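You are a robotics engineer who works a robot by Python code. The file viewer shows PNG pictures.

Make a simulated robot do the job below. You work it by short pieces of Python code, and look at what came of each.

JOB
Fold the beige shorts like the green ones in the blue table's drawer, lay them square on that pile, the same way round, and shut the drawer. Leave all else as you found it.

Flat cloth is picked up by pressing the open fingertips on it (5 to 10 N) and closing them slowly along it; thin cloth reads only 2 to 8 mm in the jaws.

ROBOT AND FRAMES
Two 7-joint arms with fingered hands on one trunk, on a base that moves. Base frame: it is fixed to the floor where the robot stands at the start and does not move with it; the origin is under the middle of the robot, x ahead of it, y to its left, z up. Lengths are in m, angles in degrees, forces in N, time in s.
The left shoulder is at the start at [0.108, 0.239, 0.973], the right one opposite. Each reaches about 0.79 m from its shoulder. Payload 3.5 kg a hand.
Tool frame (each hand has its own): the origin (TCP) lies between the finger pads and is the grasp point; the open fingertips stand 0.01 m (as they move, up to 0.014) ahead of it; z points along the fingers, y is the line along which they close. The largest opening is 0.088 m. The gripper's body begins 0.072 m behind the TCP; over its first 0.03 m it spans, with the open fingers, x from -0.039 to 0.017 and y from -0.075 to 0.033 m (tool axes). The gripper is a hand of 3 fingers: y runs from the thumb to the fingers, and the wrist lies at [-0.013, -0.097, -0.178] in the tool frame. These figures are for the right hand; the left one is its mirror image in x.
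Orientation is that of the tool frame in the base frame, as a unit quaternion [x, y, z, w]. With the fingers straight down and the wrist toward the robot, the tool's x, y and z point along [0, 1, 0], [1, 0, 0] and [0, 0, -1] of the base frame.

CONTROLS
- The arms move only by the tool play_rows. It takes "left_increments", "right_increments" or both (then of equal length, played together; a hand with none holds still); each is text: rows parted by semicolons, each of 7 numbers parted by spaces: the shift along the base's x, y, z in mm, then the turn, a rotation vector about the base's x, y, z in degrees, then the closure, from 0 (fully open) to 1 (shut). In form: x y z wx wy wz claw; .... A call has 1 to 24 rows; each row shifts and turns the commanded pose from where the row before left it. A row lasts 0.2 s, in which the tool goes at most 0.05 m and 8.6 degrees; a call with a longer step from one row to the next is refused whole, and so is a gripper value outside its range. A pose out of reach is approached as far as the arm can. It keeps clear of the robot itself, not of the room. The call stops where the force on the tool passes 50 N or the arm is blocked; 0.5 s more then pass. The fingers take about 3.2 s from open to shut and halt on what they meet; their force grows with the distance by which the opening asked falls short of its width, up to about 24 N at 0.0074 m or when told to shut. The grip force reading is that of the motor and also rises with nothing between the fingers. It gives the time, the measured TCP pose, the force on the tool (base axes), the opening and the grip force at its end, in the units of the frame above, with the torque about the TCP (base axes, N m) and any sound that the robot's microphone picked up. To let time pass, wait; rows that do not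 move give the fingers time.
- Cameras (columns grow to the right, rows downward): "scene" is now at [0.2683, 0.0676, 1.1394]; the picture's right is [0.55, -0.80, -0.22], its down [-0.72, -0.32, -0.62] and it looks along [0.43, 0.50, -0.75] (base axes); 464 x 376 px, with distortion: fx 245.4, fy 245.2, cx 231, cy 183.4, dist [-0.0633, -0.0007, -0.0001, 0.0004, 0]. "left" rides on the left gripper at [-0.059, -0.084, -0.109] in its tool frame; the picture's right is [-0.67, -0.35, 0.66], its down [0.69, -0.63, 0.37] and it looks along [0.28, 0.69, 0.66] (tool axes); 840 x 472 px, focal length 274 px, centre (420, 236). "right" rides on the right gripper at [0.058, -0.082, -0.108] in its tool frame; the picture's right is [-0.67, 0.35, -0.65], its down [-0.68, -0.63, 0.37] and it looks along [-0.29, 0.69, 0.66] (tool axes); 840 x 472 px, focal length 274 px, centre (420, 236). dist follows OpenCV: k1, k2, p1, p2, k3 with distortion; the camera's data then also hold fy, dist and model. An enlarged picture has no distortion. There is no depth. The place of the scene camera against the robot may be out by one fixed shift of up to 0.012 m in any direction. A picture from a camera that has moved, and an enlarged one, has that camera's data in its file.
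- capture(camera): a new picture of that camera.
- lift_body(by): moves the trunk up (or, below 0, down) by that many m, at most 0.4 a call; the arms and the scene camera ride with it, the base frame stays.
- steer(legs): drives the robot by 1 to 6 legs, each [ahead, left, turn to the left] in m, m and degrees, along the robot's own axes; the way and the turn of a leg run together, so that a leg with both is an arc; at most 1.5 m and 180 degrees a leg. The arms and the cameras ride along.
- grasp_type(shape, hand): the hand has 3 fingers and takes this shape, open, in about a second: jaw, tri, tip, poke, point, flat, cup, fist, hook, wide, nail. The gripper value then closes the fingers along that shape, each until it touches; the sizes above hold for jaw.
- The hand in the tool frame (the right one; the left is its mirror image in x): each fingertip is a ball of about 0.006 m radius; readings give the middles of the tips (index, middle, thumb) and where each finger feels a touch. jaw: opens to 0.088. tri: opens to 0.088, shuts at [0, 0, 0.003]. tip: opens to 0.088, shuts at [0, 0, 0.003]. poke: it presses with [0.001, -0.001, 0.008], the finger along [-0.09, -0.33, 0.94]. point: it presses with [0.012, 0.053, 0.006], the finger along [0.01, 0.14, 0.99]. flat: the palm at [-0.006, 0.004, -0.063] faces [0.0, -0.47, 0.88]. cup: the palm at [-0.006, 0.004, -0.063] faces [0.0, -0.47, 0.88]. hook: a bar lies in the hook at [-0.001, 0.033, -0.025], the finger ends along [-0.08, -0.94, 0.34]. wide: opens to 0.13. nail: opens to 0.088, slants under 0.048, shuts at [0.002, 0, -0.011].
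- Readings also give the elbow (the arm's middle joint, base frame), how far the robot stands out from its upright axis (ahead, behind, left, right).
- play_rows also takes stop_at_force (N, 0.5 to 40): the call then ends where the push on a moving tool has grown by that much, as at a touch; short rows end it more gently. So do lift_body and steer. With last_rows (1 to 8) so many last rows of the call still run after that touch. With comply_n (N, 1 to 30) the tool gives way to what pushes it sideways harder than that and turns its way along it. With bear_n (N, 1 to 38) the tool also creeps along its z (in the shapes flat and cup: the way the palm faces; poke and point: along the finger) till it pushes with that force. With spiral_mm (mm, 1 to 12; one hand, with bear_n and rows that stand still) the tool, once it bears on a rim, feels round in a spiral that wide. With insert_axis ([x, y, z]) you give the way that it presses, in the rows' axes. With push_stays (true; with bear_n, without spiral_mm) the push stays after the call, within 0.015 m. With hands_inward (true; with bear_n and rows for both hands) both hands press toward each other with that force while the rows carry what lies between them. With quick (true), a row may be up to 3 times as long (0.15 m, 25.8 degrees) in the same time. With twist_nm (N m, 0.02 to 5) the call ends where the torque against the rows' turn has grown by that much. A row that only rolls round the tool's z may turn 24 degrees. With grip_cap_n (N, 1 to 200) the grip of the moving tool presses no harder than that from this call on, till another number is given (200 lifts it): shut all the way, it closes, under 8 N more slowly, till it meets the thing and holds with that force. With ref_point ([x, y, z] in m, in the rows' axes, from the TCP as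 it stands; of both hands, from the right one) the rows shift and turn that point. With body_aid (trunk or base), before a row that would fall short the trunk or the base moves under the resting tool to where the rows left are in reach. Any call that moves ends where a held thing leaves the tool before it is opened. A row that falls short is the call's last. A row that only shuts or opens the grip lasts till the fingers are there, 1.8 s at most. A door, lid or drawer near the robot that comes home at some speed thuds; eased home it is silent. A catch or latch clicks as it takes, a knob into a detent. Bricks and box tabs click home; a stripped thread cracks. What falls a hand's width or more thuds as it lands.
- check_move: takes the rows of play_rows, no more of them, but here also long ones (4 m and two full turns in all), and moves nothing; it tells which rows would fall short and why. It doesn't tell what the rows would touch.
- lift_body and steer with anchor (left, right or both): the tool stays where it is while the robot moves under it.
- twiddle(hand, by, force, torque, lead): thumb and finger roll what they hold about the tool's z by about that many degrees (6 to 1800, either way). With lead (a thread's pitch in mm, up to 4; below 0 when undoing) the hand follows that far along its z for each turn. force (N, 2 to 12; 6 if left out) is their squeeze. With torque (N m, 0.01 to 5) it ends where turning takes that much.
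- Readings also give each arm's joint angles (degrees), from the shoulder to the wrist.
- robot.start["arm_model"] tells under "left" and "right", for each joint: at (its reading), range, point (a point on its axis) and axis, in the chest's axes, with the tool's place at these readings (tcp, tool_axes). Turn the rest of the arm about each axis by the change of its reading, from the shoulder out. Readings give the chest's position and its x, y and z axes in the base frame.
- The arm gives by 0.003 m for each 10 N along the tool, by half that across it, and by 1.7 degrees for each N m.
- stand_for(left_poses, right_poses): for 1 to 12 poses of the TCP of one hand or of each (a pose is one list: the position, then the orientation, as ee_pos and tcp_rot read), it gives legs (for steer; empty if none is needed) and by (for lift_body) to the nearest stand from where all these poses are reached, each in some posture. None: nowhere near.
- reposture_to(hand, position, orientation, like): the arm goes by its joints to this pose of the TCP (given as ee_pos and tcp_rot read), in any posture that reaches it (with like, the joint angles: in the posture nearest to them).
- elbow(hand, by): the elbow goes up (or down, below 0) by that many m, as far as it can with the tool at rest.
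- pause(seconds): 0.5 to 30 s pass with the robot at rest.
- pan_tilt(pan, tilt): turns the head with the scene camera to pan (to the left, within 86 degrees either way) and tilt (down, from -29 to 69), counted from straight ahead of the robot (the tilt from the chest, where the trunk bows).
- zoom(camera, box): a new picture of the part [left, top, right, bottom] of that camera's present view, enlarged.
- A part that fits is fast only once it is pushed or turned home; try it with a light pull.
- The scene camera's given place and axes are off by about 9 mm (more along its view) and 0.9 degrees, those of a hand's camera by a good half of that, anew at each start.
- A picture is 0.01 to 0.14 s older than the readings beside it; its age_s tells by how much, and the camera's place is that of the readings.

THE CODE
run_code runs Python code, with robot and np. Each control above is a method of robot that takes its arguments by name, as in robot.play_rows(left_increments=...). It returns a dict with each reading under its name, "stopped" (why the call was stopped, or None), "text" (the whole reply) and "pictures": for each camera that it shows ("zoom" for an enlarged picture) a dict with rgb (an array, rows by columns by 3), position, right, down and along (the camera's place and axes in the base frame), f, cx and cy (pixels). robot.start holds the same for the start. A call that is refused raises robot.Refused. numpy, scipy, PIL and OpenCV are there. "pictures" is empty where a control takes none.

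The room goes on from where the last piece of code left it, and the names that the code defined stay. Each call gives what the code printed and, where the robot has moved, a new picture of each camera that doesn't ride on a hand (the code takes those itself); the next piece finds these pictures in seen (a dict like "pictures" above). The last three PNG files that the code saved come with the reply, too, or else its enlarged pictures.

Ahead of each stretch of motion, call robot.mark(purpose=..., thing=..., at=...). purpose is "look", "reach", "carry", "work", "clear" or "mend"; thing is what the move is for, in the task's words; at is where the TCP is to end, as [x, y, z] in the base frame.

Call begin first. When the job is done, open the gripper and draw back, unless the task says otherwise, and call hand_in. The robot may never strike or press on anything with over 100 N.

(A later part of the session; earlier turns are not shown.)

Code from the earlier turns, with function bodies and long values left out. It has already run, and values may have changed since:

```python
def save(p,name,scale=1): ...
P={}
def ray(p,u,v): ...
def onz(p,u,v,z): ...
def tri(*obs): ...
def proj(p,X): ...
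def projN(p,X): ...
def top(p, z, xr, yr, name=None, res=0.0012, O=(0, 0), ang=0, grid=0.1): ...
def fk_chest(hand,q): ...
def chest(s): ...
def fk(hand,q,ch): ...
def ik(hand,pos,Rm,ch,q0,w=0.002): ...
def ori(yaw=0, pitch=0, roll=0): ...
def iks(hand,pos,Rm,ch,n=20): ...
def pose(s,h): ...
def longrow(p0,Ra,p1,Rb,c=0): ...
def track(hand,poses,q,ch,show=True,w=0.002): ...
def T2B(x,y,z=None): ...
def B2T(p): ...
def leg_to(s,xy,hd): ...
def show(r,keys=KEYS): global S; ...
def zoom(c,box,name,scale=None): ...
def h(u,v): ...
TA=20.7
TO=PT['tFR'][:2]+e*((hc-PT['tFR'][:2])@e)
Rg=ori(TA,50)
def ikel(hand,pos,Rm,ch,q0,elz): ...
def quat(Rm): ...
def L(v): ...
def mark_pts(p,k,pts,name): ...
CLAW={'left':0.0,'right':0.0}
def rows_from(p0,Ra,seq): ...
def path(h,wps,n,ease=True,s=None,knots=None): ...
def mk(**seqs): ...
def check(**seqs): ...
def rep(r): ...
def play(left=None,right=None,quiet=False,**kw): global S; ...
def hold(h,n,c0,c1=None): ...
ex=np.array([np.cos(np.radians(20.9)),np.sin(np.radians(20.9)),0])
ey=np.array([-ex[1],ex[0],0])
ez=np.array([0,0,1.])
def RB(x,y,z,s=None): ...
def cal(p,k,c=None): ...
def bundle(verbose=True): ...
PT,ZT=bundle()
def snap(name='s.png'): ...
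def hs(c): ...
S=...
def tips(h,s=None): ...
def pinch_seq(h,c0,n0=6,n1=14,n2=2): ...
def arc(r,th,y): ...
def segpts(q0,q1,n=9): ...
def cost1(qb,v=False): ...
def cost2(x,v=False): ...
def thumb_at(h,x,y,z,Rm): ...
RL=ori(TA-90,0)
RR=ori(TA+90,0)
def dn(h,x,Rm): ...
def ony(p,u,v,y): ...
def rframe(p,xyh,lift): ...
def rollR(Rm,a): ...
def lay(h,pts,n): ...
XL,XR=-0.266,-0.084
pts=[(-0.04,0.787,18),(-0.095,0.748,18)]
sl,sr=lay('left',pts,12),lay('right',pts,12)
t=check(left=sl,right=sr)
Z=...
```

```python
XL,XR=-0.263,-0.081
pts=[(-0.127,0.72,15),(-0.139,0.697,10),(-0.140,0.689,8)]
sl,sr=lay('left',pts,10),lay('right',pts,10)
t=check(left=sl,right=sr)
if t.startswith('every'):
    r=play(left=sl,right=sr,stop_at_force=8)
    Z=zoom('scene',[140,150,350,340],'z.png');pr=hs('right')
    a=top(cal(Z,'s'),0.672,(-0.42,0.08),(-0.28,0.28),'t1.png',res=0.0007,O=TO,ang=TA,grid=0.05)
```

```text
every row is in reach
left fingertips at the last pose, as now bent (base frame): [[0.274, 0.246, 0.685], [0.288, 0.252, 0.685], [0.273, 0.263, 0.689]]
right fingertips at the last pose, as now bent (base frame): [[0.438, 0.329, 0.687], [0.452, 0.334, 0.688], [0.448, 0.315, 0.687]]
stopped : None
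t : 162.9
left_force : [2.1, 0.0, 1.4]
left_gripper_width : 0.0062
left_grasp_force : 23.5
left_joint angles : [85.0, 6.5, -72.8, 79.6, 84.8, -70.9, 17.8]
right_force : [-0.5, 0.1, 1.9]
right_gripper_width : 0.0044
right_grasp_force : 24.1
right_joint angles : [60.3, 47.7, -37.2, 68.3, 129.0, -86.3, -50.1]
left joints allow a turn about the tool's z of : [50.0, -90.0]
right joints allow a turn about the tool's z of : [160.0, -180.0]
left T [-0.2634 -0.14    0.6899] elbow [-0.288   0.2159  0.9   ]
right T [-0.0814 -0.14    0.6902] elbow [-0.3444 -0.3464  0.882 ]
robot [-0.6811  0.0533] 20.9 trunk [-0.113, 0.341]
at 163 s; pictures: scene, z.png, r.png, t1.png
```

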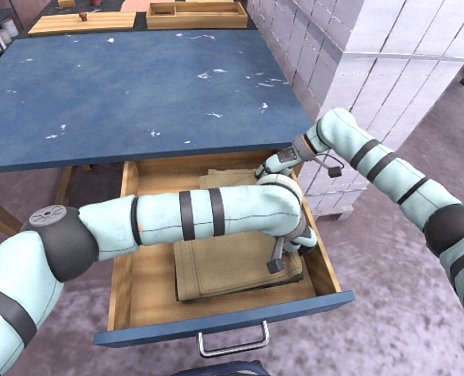

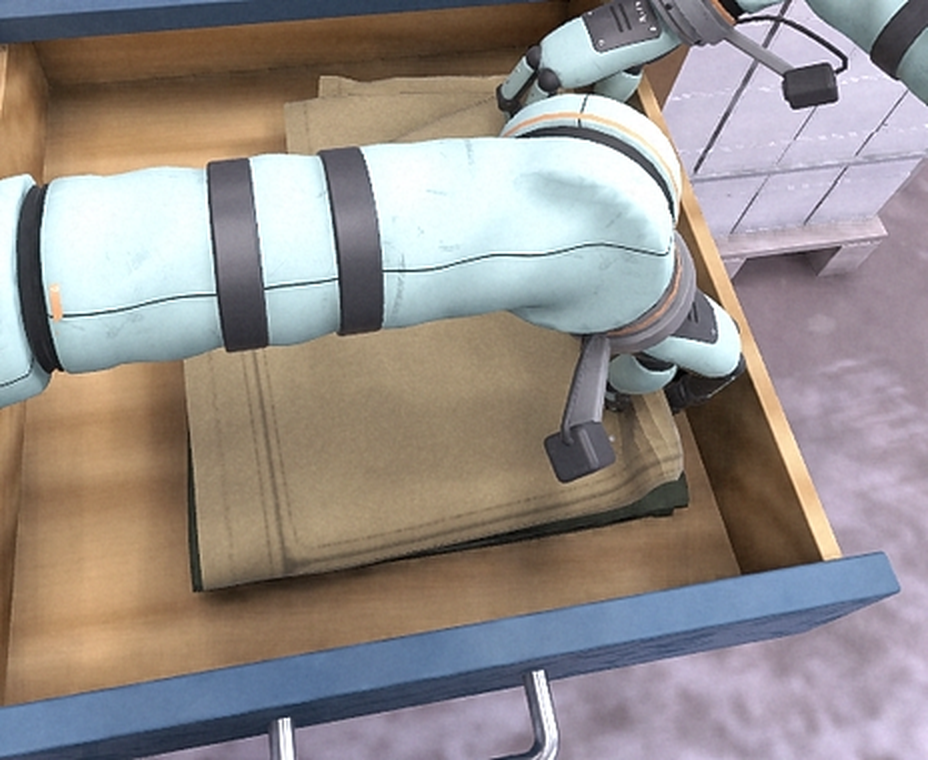

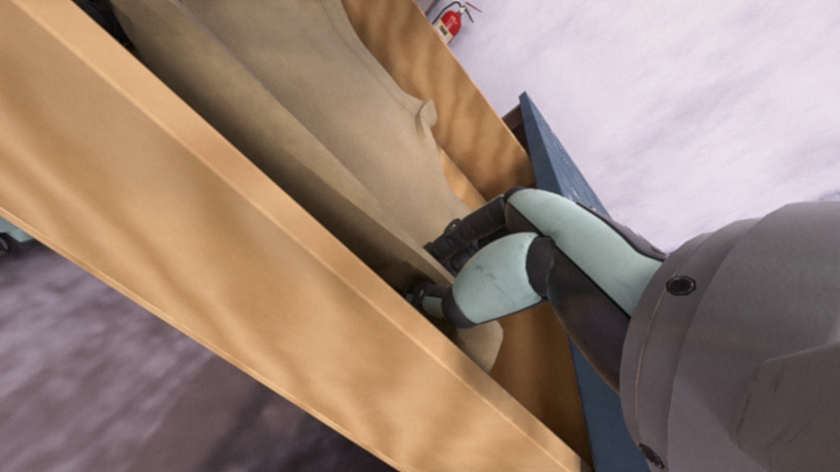

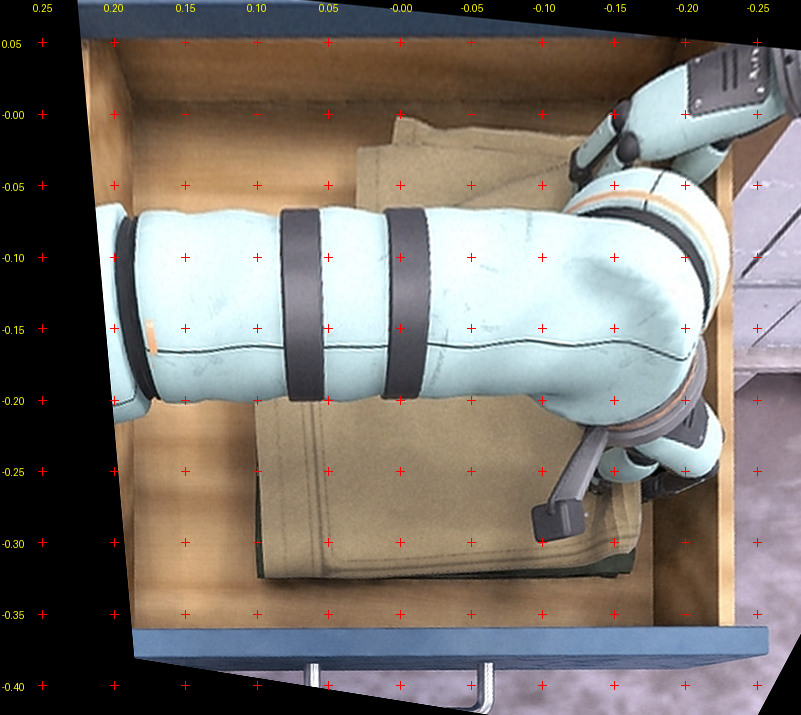

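```python
robot.mark(purpose="clear",thing="folded beige shorts",at=L(T2B(-0.081,-0.15,0.77)))
r=play(left=hold('left',6,1,0.7)+hold('left',1,0.7),right=hold('right',6,1,0.7)+hold('right',1,0.7))
def up(h,x,Rm): return path(h,[(T2B(x,-0.141,0.71),rollR(Rm,7),0.7),(T2B(x,-0.153,0.735),rollR(Rm,4),0.7),(T2B(x,-0.158,0.77),Rm,0.7)],9)
r=play(left=up('left',XL,RL),right=up('right',XR,RR))
Z=zoom('scene',[140,150,350,340],'z.png');pr=hs('right');pl=hs('left')
```

```text
stopped : None
t : 165.2
left_force : [0.7, -1.1, 0.0]
left_mean force : [1.16, -0.97, 0.74]
left_gripper_width : 0.0255
left_grasp_force : 0.1
left_joint angles : [84.9, 6.5, -72.8, 79.5, 84.8, -70.8, 17.7]
right_force : [1.3, 0.1, 0.6]
right_mean force : [0.82, -0.17, 1.06]
right_gripper_width : 0.0265
right_grasp_force : 0.1
right_joint angles : [60.3, 47.6, -37.2, 68.2, 128.9, -86.3, -50.2]
left joints allow a turn about the tool's z of : [50.0, -90.0]
right joints allow a turn about the tool's z of : [160.0, -180.0]
left T [-0.2632 -0.14    0.6892] elbow [-0.2876  0.2169  0.899 ]
right T [-0.0808 -0.1401  0.6893] elbow [-0.3444 -0.3464  0.881 ]
robot [-0.6811  0.0533] 20.9 trunk [-0.113, 0.341]
stopped : None
t : 167.4
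left_force : [0.0, -0.8, -0.5]
left_gripper_width : 0.0255
left_grasp_force : 0.1
left_joint angles : [89.2, 9.6, -66.5, 86.8, 87.3, -70.9, 21.7]
right_force : [1.1, 0.9, -0.4]
right_gripper_width : 0.0265
right_grasp_force : 0.0
right_joint angles : [67.9, 56.0, -40.0, 78.1, 130.1, -92.7, -35.0]
left joints allow a turn about the tool's z of : [60.0, -90.0]
right joints allow a turn about the tool's z of : [150.0, -60.0]
left T [-0.2627 -0.1579  0.7699] elbow [-0.275   0.2249  0.927 ]
right T [-0.0809 -0.1575  0.7705] elbow [-0.3349 -0.3693  0.934 ]
robot [-0.6811  0.0533] 20.9 trunk [-0.113, 0.341]
at 167 s; pictures: scene, z.png, r.png, l.png
```

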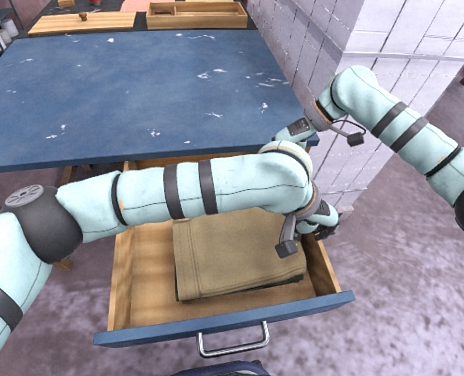

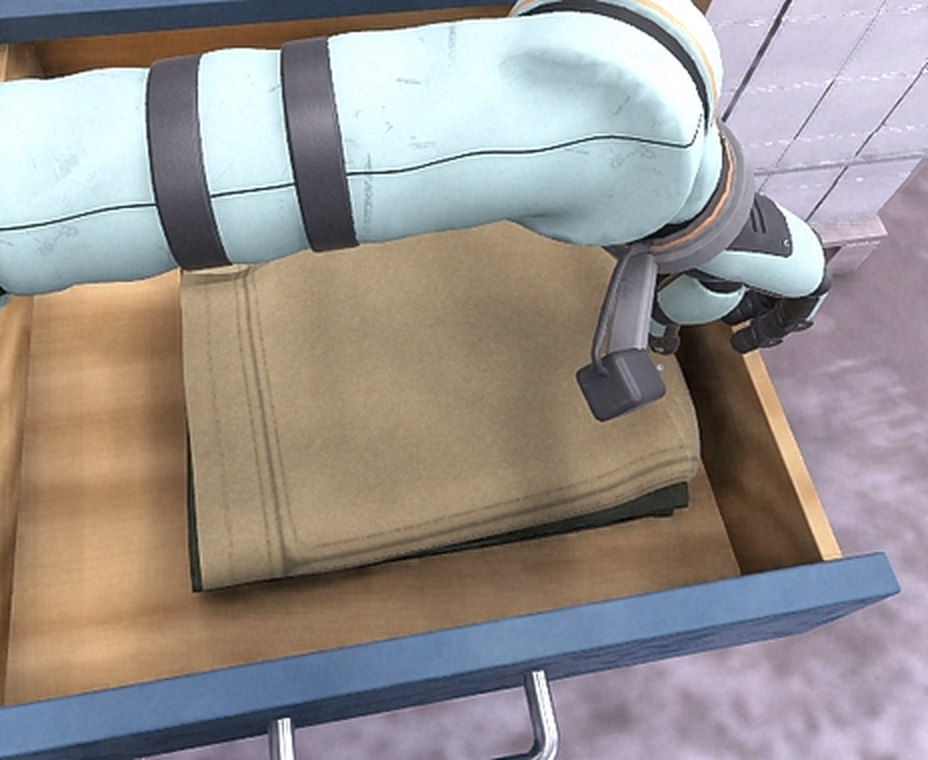

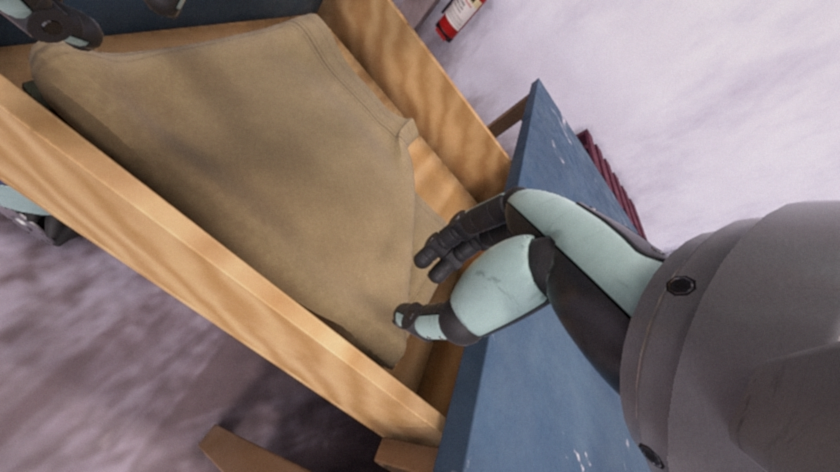

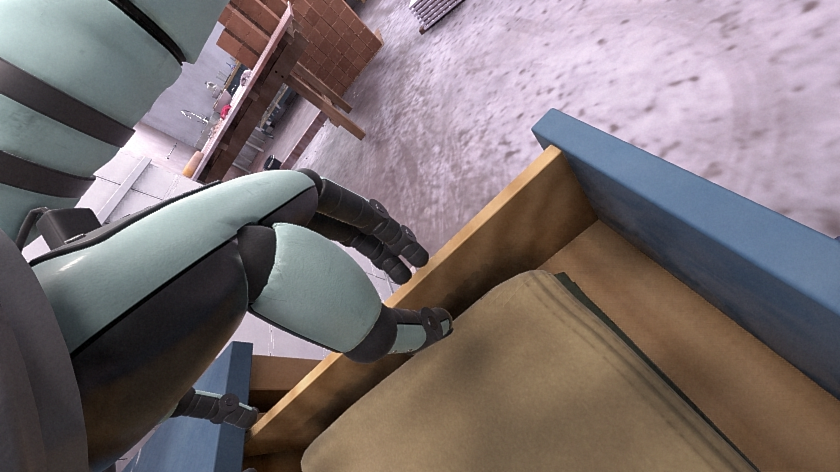

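```python
Zr=zoom('right',[330,70,490,220],'zr.png');Zl=zoom('left',[420,230,700,420],'zl.png')
Z2_=zoom('scene',[160,200,230,250],'z2.png')
ps=cal(Z,'s');pr_=cal(pr,'r');pl_=cal(pl,'l')
print('fold near corner',[(B2T(X),e) for X,e in [tri((ps,693,478),(pl_,542,272))]])
print('waist near corner',[(B2T(X),e) for X,e in [tri((ps,203,588),(pr_,316,14))]])
print('waist far corner',[(B2T(X),e) for X,e in [tri((ps,181,272),(pr_,410,120))]])
print('fold far corner',[(B2T(X),e) for X,e in [tri((pl_,302,462),(pr_,397,365))]])
```

```text
fold near corner [(array([-0.3049, -0.1722,  0.6605]), [0.0010519272467969859, 0.001051927246796844])]
waist near corner [(array([-0.3223,  0.0957,  0.6863]), [0.0042895633378366065, 0.004289563337836418])]
waist far corner [(array([-0.158 ,  0.099 ,  0.6924]), [0.0012467286189240675, 0.0012467286189239805])]
fold far corner [(array([-0.016 , -0.161 ,  0.6816]), [0.003961935111624341, 0.003961935111624257])]
at 167 s; pictures: zr.png, zl.png, z2.png
```

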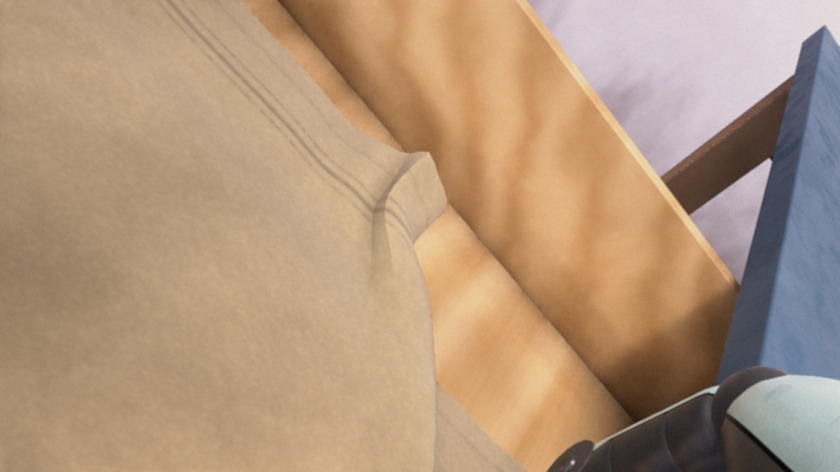

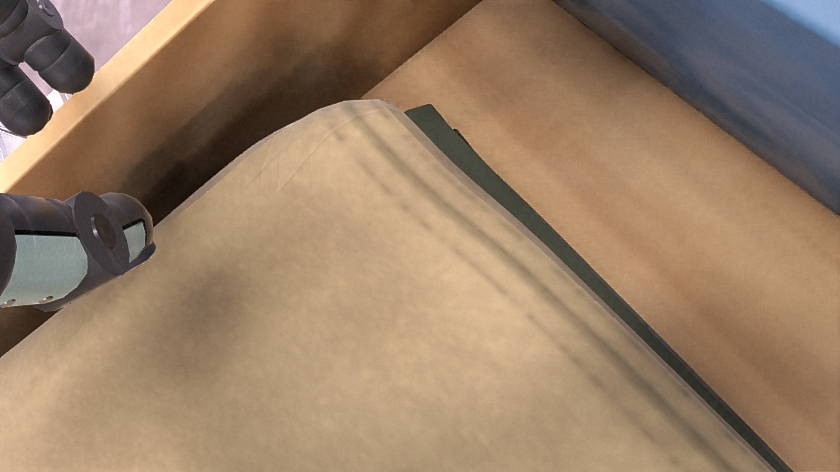

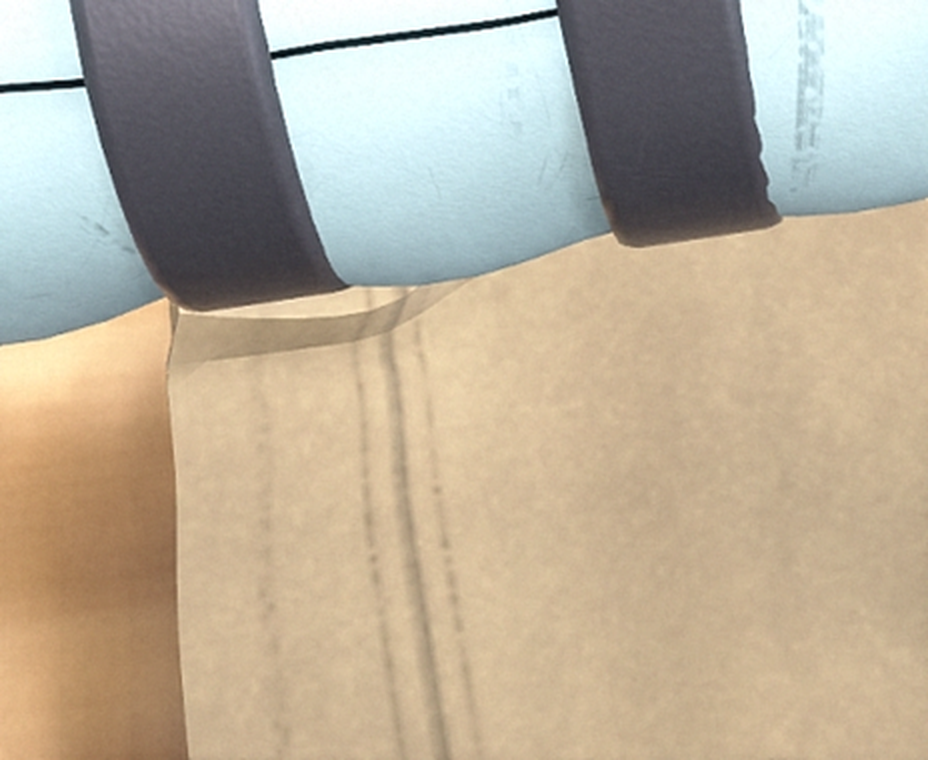

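```python
ch=chest(S)
YS=0.30;dy=YS-B2T(S['robot x, y, heading'][:2])[1]
barO=T2B(-0.4165,0.002,0.679);gO=barO+Rg[:,2]*0.005
off=-ey*dy
sl=path('left',[(T2B(-0.265,-0.10,0.80),ori(TA-85,0),0.6),(T2B(-0.27,0.20,0.82),ori(TA-35,20),0.25),(T2B(-0.26,0.40,0.82),ori(TA,25),0.0)],24)
pre=gO-Rg[:,2]*0.05+ez*0.02
sr=path('right',[(T2B(-0.11,-0.18,0.795),ori(TA+80,3),0.68),(T2B(-0.30,-0.26,0.79),ori(TA+25,35),0.62),(T2B(-0.42,-0.255,0.775),ori(TA+3,48),0.6),(pre+off,Rg,0.6)],24)
print(B2T(pre+off))
t=check(left=sl,right=sr)
t=check(right=sr[1::2]+[(gO+off+ex*d,Rg,1) for d in (0,0.1,0.2,0.3,0.38)])
_=track('right',[(p,Rm) for p,Rm,_ in sr[3::4]]+[(gO+off+ex*d,Rg) for d in (0,0.1,0.2,0.3,0.38)],np.array(S['right_joint angles']),ch)
```

```text
[-0.4501 -0.2447  0.7279]
left hand would fall short: row 12, 13, 14, 15, 16, 17, 18, 19, 20, 21, 22, 23, 24 (row 12: joint 4 at its end (1 is at the shoulder); short by 0.027 m and 5.0 degrees; the last pose is in reach with the trunk moved by 0.05 m; with body_aid the robot looks for a place from which the rows are in reach)
right hand would fall short: row 17, 18, 19, 21 (row 17: joint 1, 4 at its end (1 is at the shoulder); short by 0.01 m and 2.0 degrees; another posture of the arm reaches the last pose; with body_aid the robot looks for a place from which the rows are in reach)
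left fingertips at the last pose, as now bent (base frame): [[0.107, 0.764, 0.826], [0.102, 0.777, 0.826], [0.072, 0.756, 0.81]]
right fingertips at the last pose, as now bent (base frame): [[0.15, 0.102, 0.74], [0.155, 0.088, 0.74], [0.128, 0.088, 0.711]]
right hand would fall short: row 9, 10, 11 (row 9: joint 1, 4 at its end (1 is at the shoulder); short by 0.036 m and 7.0 degrees; another posture of the arm reaches the last pose; with body_aid the robot looks for a place from which the rows are in reach)
right fingertips at the last pose, as now bent (base frame): [[0.541, 0.251, 0.688], [0.546, 0.238, 0.688], [0.518, 0.237, 0.659]]
[0.429 0.266 0.795] [ 58.  67. -33.  93. 128. -80. -27.] e 0.000 a 0.0 elbow [ 0.2621 -0.0507  0.9402]
[0.39  0.217 0.794] [ 27.  76. -11. 113. 117. -56. -25.] e 0.000 a 0.0 elbow [ 0.182  -0.1321  0.9371]
[0.337 0.166 0.792] [ -9.  59.  19. 131.  96. -47. -15.] e 0.000 a 0.0 elbow [ 0.0437 -0.1633  0.8726]
[0.266 0.122 0.789] [-42.  56.  20. 142.  50.  -2.   4.] e 0.005 a 1.5 elbow [-0.0756 -0.1874  0.9466]
[0.175 0.093 0.777] [-59.  42.   0. 142.  40.  36. -30.] e 0.010 a 3.0 elbow [-0.1833 -0.1467  0.9799]
[0.138 0.092 0.728] [-59.  34. -10. 135.  30.  43. -35.] e 0.000 a 0.0 elbow [-0.2135 -0.1177  0.9612]
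[0.174 0.105 0.676] [-46.  31. -12. 126.  33.  39. -35.] e 0.000 a 0.0 elbow [-0.1918 -0.1065  0.8938]
[0.267 0.141 0.676] [-30.  20.  -4. 126.  44.  14. -34.] e 0.000 a 0.0 elbow [-0.1593 -0.0578  0.8093]
[0.361 0.177 0.676] [-10.  34. -12. 118.  97.  26. -84.] e 0.000 a 0.0 elbow [-0.0348 -0.0862  0.7787]
[0.454 0.212 0.676] [  9.  37. -16. 105. 111.  29. -92.] e 0.000 a 0.0 elbow [ 0.0635 -0.0602  0.7648]
[0.529 0.241 0.676] [ 23.  36. -18.  90. 114.  25. -91.] e 0.000 a 0.0 elbow [ 0.1273 -0.0193  0.7637]
at 167 s; pictures: scene
```

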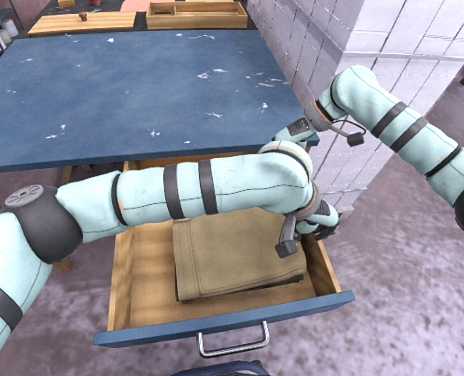

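```python
robot.mark(purpose="clear",thing="folded beige shorts",at=L(T2B(-0.081,-0.158,0.86)))
r=robot.lift_body(by=0.09);rep(r)
ch=chest(S)
for wl in ([(T2B(-0.255,0.0,0.84),ori(TA-70,5),0.5),(T2B(-0.25,0.24,0.80),ori(TA-25,20),0.2),(T2B(-0.25,0.38,0.79),ori(TA,25),0.0)],
           [(T2B(-0.23,0.05,0.84),ori(TA-60,5),0.5),(T2B(-0.2,0.36,0.80),ori(TA-10,15),0.0)]):
    sl=path('left',wl,24);tl=check(left=sl)
    if tl.startswith('every'): break
sr=path('right',[(T2B(-0.16,-0.21,0.83),ori(TA+65,12),0.68),(T2B(-0.30,-0.26,0.79),ori(TA+22,38),0.62),(T2B(-0.42,-0.255,0.772),ori(TA+3,48),0.6),(pre+off,Rg,0.6)],24)
t=check(left=sl,right=sr)
t2=check(right=sr[1::2]+[(gO+off+ex*d,Rg,1) for d in (0,0.1,0.2,0.3,0.38)])
print(np.round([B2T(p) for p,_,_ in sr[14:]],3))
```

```text
stopped : None
t : 169.1
left_force : [0.3, -1.3, -0.5]
left_gripper_width : 0.0255
left_grasp_force : 0.1
left_joint angles : [81.3, 6.0, -66.1, 76.3, 90.9, -67.2, 9.8]
right_force : [0.2, -0.6, 0.3]
right_gripper_width : 0.0265
right_grasp_force : 0.0
right_joint angles : [64.0, 43.3, -35.0, 60.4, 126.0, -100.8, -40.0]
left T [-0.2622 -0.1585  0.8578] elbow [-0.3184  0.2199  1.029 ]
right T [-0.0801 -0.1583  0.8583] elbow [-0.3508 -0.3237  1.023 ]
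robot [-0.6811  0.0533] 20.9 trunk [-0.203, 0.251]
every row is in reach
left fingertips at the last pose, as now bent (base frame): [[0.122, 0.749, 0.798], [0.117, 0.762, 0.798], [0.087, 0.741, 0.782]]
every row is in reach
left fingertips at the last pose, as now bent (base frame): [[0.122, 0.749, 0.798], [0.117, 0.762, 0.798], [0.087, 0.741, 0.782]]
right fingertips at the last pose, as now bent (base frame): [[0.149, 0.102, 0.742], [0.154, 0.089, 0.743], [0.127, 0.088, 0.713]]
every row is in reach
right fingertips at the last pose, as now bent (base frame): [[0.54, 0.251, 0.69], [0.545, 0.238, 0.69], [0.517, 0.237, 0.661]]
[[-0.288 -0.258  0.793]
 [-0.309 -0.261  0.788]
 [-0.336 -0.262  0.785]
 [-0.364 -0.262  0.782]
 [-0.391 -0.26   0.779]
 [-0.411 -0.257  0.775]
 [-0.425 -0.253  0.769]
 [-0.436 -0.25   0.756]
 [-0.444 -0.247  0.741]
 [-0.45  -0.245  0.728]]
at 169 s; pictures: scene
```

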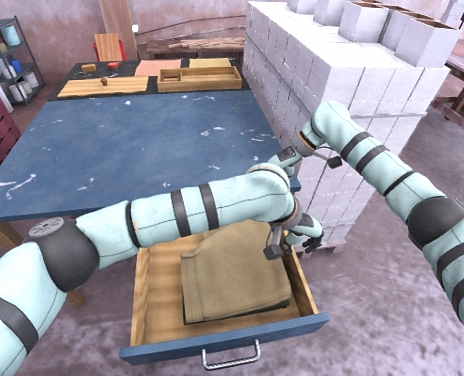

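```python
robot.mark(purpose="reach",thing="drawer handle",at=L(gO))
r=play(left=sl,right=sr)
P['s19']=snap();Z=zoom('scene',[125,185,335,355],'z.png')
a=top(cal(Z,'s'),0.675,(-0.42,0.08),(-0.28,0.28),'t1.png',res=0.0007,O=TO,ang=TA,grid=0.05)
```

```text
stopped : None
t : 175.3
left_force : [-0.4, -0.8, 0.7]
left_gripper_width : 0.0819
left_grasp_force : 0.2
left_joint angles : [-6.7, 61.4, -17.8, 128.9, 4.2, -50.8, 81.7]
right_force : [2.1, -0.6, 0.6]
right_gripper_width : 0.0352
right_grasp_force : 0.0
right_joint angles : [-48.9, -1.8, 6.6, 114.9, 158.6, -40.0, -131.5]
left joints allow a turn about the tool's z of : [270.0, -100.0]
right joints allow a turn about the tool's z of : [10.0, -170.0]
left T [-0.2509  0.3809  0.7923] elbow [-0.6422  0.5572  0.969 ]
right T [-0.4502 -0.2437  0.7301] elbow [-0.8609 -0.1545  0.937 ]
robot [-0.6811  0.0533] 20.9 trunk [-0.203, 0.251]
at 176 s; pictures: scene, s.png, z.png, t1.png
```

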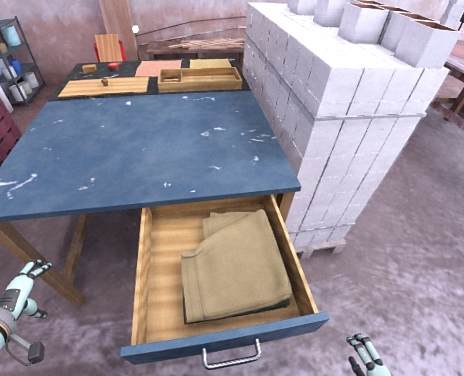

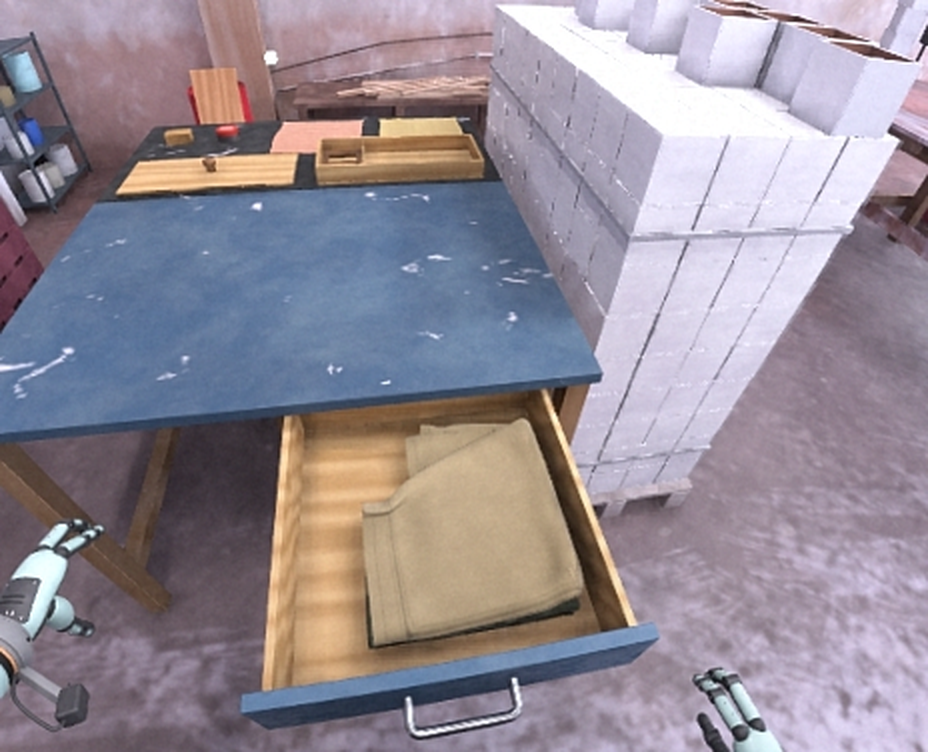

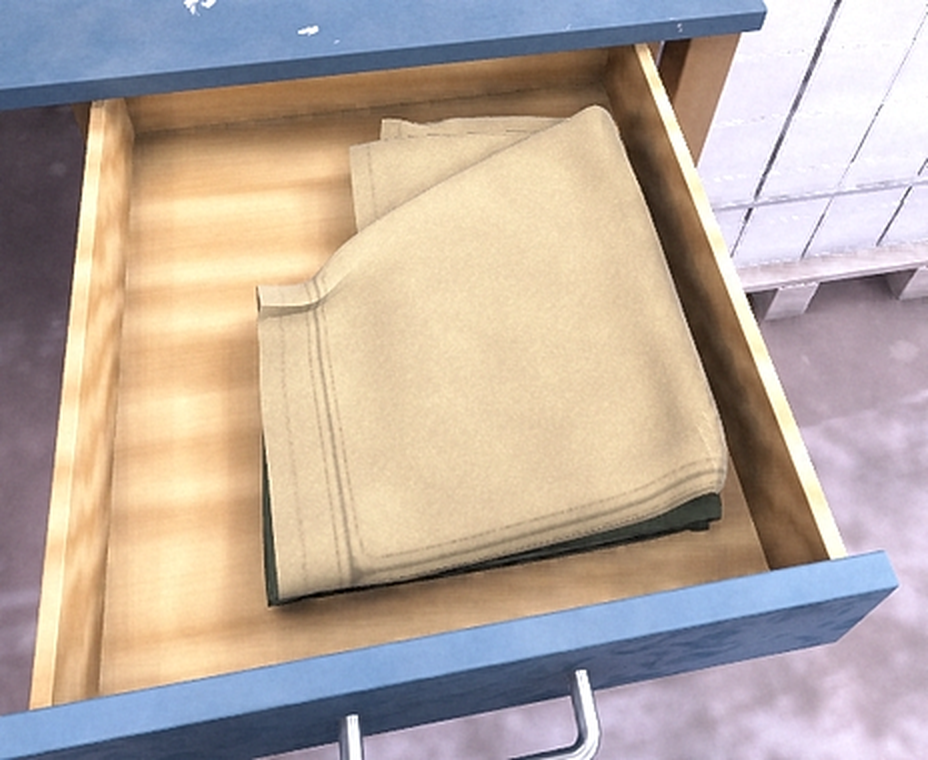

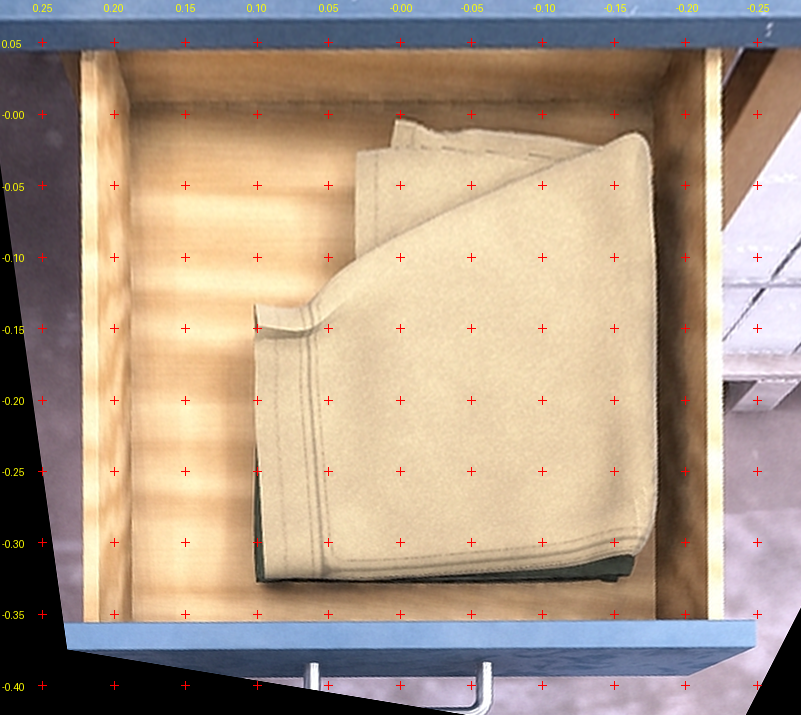

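```python
t2=check(right=[(gO+off+ex*d,Rg,1) for d in (0,0.05,0.1,0.15,0.2,0.25,0.3,0.35,0.385)])
if t2.startswith('every'):
    r=robot.steer(legs=[leg_to(S,T2B(-0.681,YS),20.9)]);rep(r)
    pr=hs('right');P['s20']=snap()
    Z=zoom('scene',[230,180,440,360],'z.png')
    mark_pts(pr,'r',[barO+ey*0.055,barO-ey*0.055,barO],'r.png')
```

```text
every row is in reach
right fingertips at the last pose, as now bent (base frame): [[0.548, 0.253, 0.692], [0.553, 0.24, 0.692], [0.52, 0.237, 0.656]]
stopped : None
t : 180.2
left_force : [-1.1, -1.6, -1.5]
left_gripper_width : 0.0819
left_grasp_force : 0.1
left_joint angles : [-6.8, 61.4, -17.8, 128.9, 4.2, -50.7, 81.7]
right_force : [1.4, 0.8, -0.4]
right_gripper_width : 0.0352
right_grasp_force : 0.0
right_joint angles : [-48.9, -1.8, 6.7, 114.8, 158.7, -40.1, -131.5]
left T [-0.2496  0.6293  0.7918] elbow [-0.6407  0.8046  0.969 ]
right T [-0.4503  0.0047  0.7303] elbow [-0.8609  0.0946  0.937 ]
robot [-0.6779  0.3045] 20.6 trunk [-0.204, 0.251]
at 181 s; pictures: scene, s.png, z.png, r.png
```

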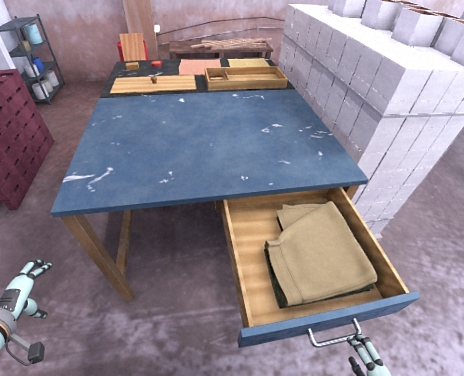

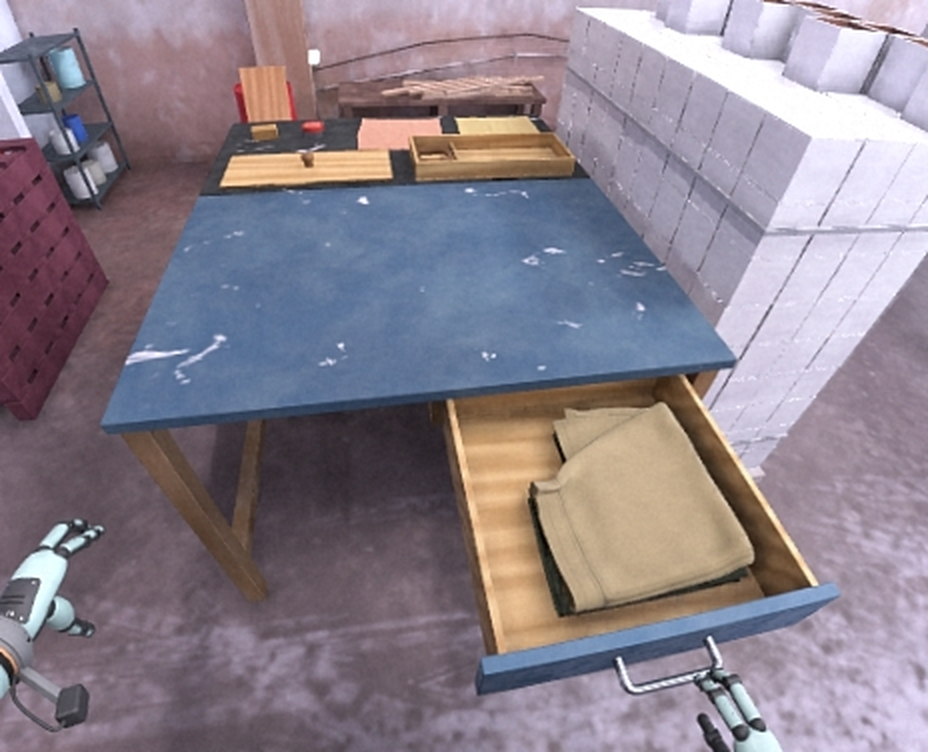

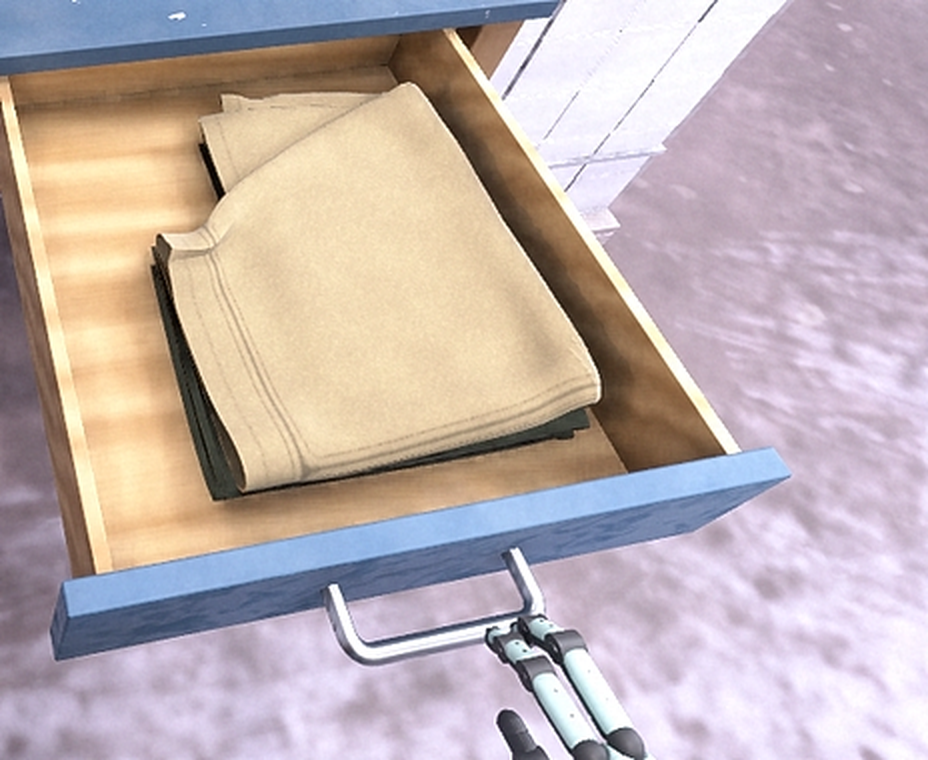

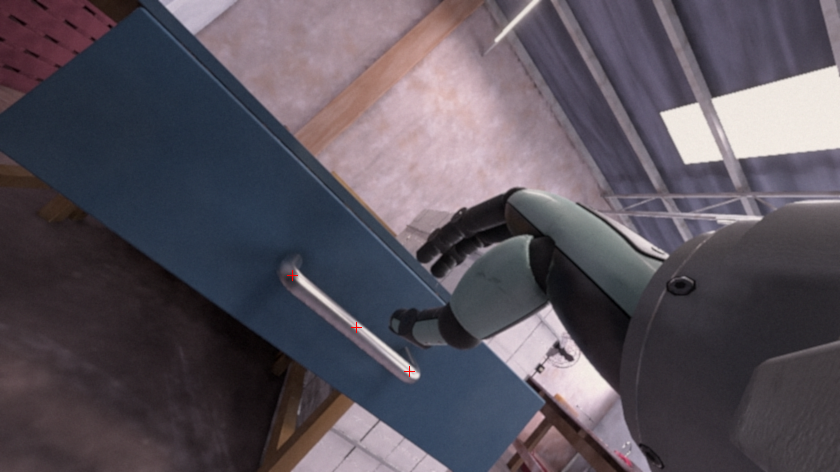

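```python
A=cal(P['s19'],'s');B=cal(P['s20'],'s')
for n,a,b in [('waist near',(376,642),(577,611)),('fold near',(581,590),(753,562)),('fold far',(524,420),(661,403)),('ridge',(363,512),(536,489))]:
    X,e=tri((A,*h(*a)),(B,*h(*b)));print(n,B2T(X),np.round(e,4))
g=T2B(-0.4125,0.002,0.675)
seq=path('right',[(g-Rg[:,2]*0.032,Rg,0.6),(g,Rg,0.6)],7)
r=play(right=seq,quiet=True)
r=play(right=hold('right',2,1.0));print(r.get('right_touch'))
robot.mark(purpose="work",thing="shut the drawer",at=L(T2B(-0.033,0.002,0.674)))
p_,Rm=pose(S,'right')
st=np.cumsum([3,5,8,11,14,17,19,20,20,20,20,20,20,20,20,20,19,18,16,14,12,10,8,6])/1000;print(st[-1])
seq=[(p_+ex*s,Rm,1.0) for s in st]
t=check(right=seq)
```

```text
waist near [-0.3231  0.092   0.6796] [0.0013 0.0013]
fold near [-0.3057 -0.1664  0.6852] [0.003 0.003]
fold far [-0.0214 -0.1648  0.6828] [0.0011 0.0011]
ridge [-0.1548  0.0999  0.6901] [0.0005 0.0005]
stopped : None
t : 186.7
left_force : [-1.7, -1.1, -2.0]
left_mean force : [-1.55, -1.07, -1.72]
left_gripper_width : 0.0819
left_grasp_force : 0.2
left_joint angles : [-6.7, 61.4, -17.8, 128.9, 4.2, -50.8, 81.7]
right_force : [5.6, 1.3, -0.4]
right_mean force : [2.89, -0.36, -0.32]
right_gripper_width : 0.0
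right_grasp_force : 24.7
right_touch : [[0.0052, 0.0043, -0.005], [-0.0079, 0.0032, -0.0025], [0.0003, -0.0046, -0.0054]]
right_joint angles : [-36.8, -2.5, 8.9, 100.9, 159.9, -42.3, -134.3]
right joints allow a turn about the tool's z of : [10.0, -360.0]
left T [-0.2486  0.6279  0.7919] elbow [-0.6407  0.8046  0.969 ]
right T [-0.4113  0.0011  0.6722] elbow [-0.8163  0.0852  0.891 ]
robot [-0.6778  0.3044] 20.6 trunk [-0.204, 0.251]
[[0.0052, 0.0043, -0.005], [-0.0079, 0.0032, -0.0025], [0.0003, -0.0046, -0.0054]]
0.36
every row is in reach
right fingertips at the last pose, as now bent (base frame): [[0.425, 0.47, 0.675], [0.428, 0.457, 0.676], [0.421, 0.463, 0.669]]
at 187 s; pictures: scene
```

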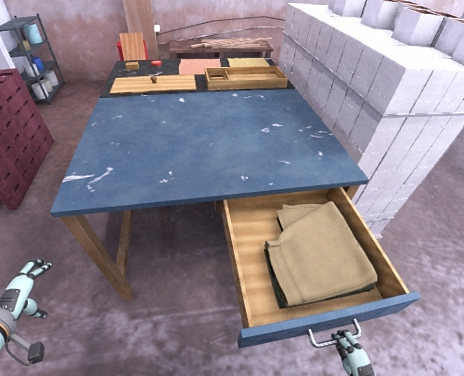

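```python
r=play(right=seq,comply_n=8)
Z=zoom('scene',[200,150,400,290],'z0.png')
if not r['stopped']:
    p_,Rm=pose(S,'right')
    seq2=[(p_+ex*s,Rm,1.0) for s in np.cumsum([3]*10)/1000]
    r=play(right=seq2,comply_n=8,stop_at_force=14)
    Z=zoom('scene',[200,150,400,290],'z.png');pr=hs('right')
```

```text
stopped : None
t : 194.1
left_force : [-1.5, -1.2, -2.0]
left_gripper_width : 0.0819
left_grasp_force : 0.0
left_joint angles : [-7.0, 61.5, -17.7, 129.1, 4.1, -50.8, 81.7]
right_force : [-8.9, -3.5, -4.1]
right_gripper_width : 0.0
right_grasp_force : 24.5
right_touch : [[0.0064, 0.0032, -0.0115], None, [0.0001, -0.006, -0.0065]]
right_joint angles : [24.7, 1.7, 23.7, 56.6, 140.1, -25.6, -133.9]
right joints allow a turn about the tool's z of : [30.0, -360.0]
left T [-0.2491  0.6278  0.7923] elbow [-0.6416  0.8049  0.97  ]
right T [-0.0548  0.002   0.6707] elbow [-0.5061  0.0546  0.836 ]
robot [-0.6778  0.3043] 20.6 trunk [-0.204, 0.251]
stopped : None
t : 197.1
left_force : [-1.7, -1.4, -2.0]
left_gripper_width : 0.0819
left_grasp_force : 0.1
left_joint angles : [-7.0, 61.5, -17.7, 129.1, 4.1, -50.8, 81.7]
right_force : [-10.1, -4.8, -2.9]
right_gripper_width : 0.0
right_grasp_force : 24.4
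right_touch : [[0.0054, 0.0033, -0.0121], None, [-0.0002, -0.0059, -0.0048]]
right_joint angles : [32.4, 2.6, 29.1, 46.1, 141.2, -29.3, -137.5]
right joints allow a turn about the tool's z of : [40.0, -360.0]
heard : thud
left T [-0.249   0.6276  0.7923] elbow [-0.6416  0.8049  0.97  ]
right T [-0.025   0.0024  0.6704] elbow [-0.4678  0.054   0.851 ]
robot [-0.6778  0.3043] 20.6 trunk [-0.204, 0.251]
at 198 s; pictures: scene, z0.png, z.png, r.png
```

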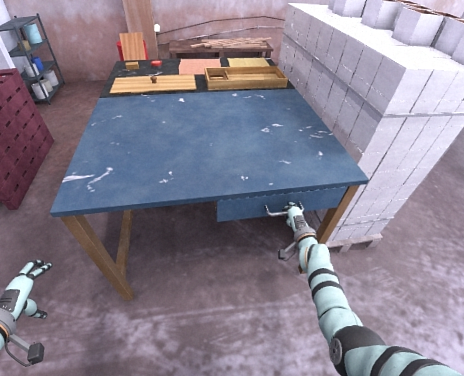

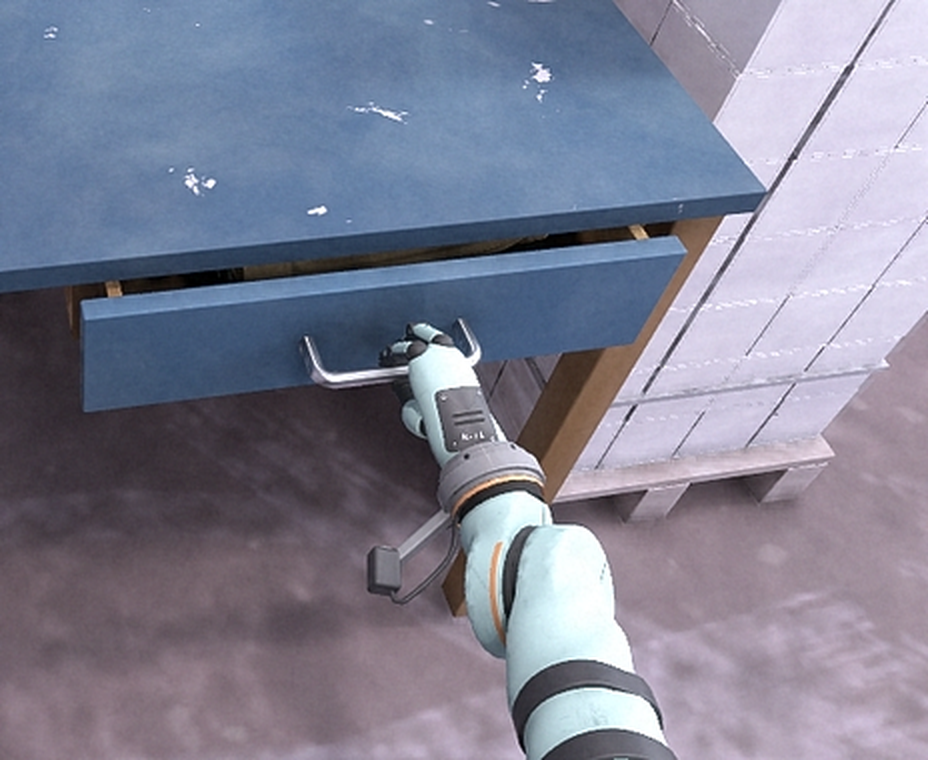

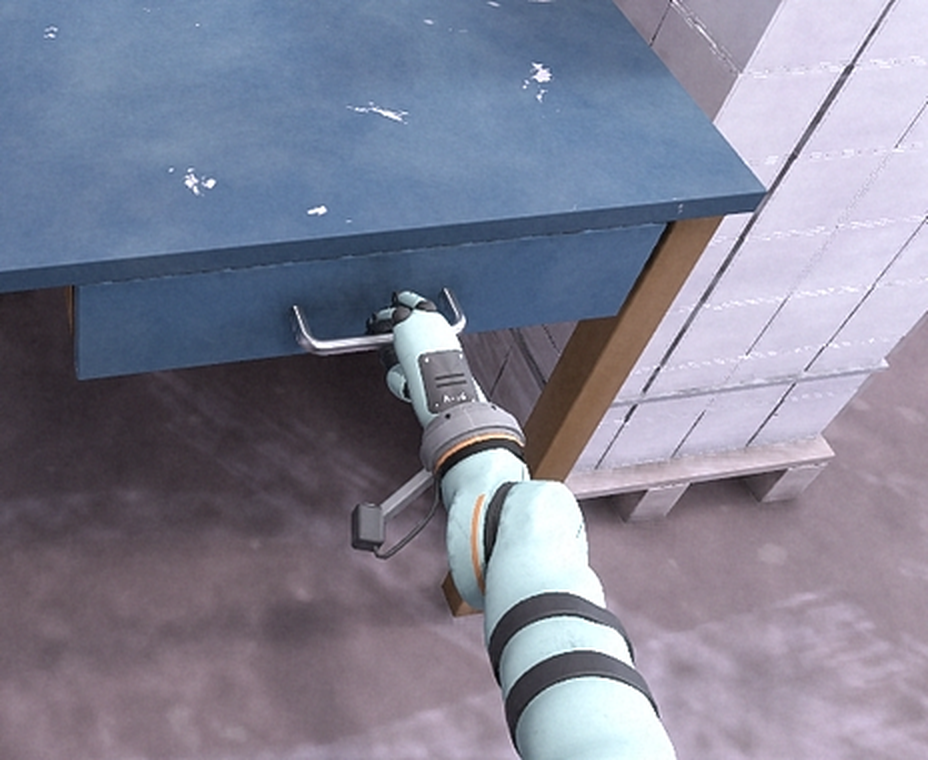

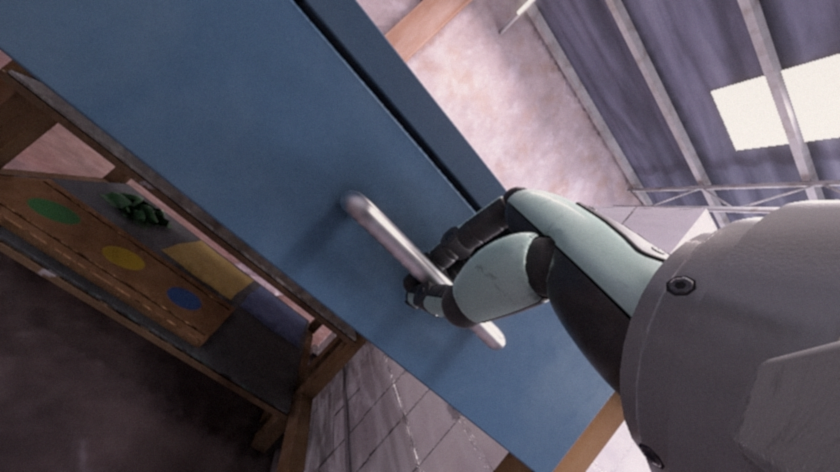

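```python
robot.mark(purpose="clear",thing="drawer handle",at=L(T2B(-0.22,-0.02,0.76)))
r=play(right=hold('right',1,0.76),quiet=True);print(r['right_gripper_width'],r['right_force'])
p_,Rm=pose(S,'right');zt=Rm[:,2]
seq=[(p_-zt*0.003-ex*0.001,Rm,0.68),(p_-zt*0.007-ex*0.002,Rm,0.6),(p_-zt*0.012-ex*0.003,Rm,0.58),(p_-zt*0.02-ex*0.004,Rm,0.56),(p_-zt*0.032-ex*0.006,Rm,0.52)]
fake={'right_ee_pos':seq[-1][0],'right_tcp_rot':quat(Rm)};CLAW['right']=0.52
seq+=path('right',[(T2B(-0.12,0.0,0.735),Rg,0.3),(T2B(-0.22,-0.02,0.76),ori(TA,45),0.0)],11,s=fake,ease=True)
t=check(right=seq)
r=play(right=seq)
P['s21']=snap();Z=zoom('scene',[200,150,400,290],'z.png')
mark_pts(Z,'s',[PT[n] for n in ['hLb','hRb','hLc','hRc','dLR','dLL','tFR']],'z.png')
pr=hs('right');mark_pts(pr,'r',[PT[n] for n in ['hLb','hRb','hLc','hRc','dLR','dLL','tFR']],'r.png')
```

```text
0.023 [1.3, -0.8, -0.1]
every row is in reach
right fingertips at the last pose, as now bent (base frame): [[0.289, 0.394, 0.774], [0.294, 0.381, 0.774], [0.268, 0.38, 0.75]]
stopped : None
t : 204.0
left_force : [-1.1, -0.6, -2.3]
left_gripper_width : 0.0819
left_grasp_force : 0.0
left_joint angles : [-6.8, 61.4, -17.9, 128.9, 4.1, -50.7, 81.7]
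right_force : [1.8, 0.2, 0.4]
right_gripper_width : 0.0821
right_grasp_force : 0.1
right_joint angles : [-11.4, 27.6, -4.7, 112.1, 138.1, 13.4, -119.0]
right joints allow a turn about the tool's z of : [50.0, -360.0]
left T [-0.2492  0.6279  0.7923] elbow [-0.6416  0.8049  0.97  ]
right T [-0.2166 -0.0195  0.7648] elbow [-0.6934 -0.0734  0.862 ]
robot [-0.6778  0.3044] 20.6 trunk [-0.204, 0.251]
at 205 s; pictures: scene, s.png, z.png, r.png
```

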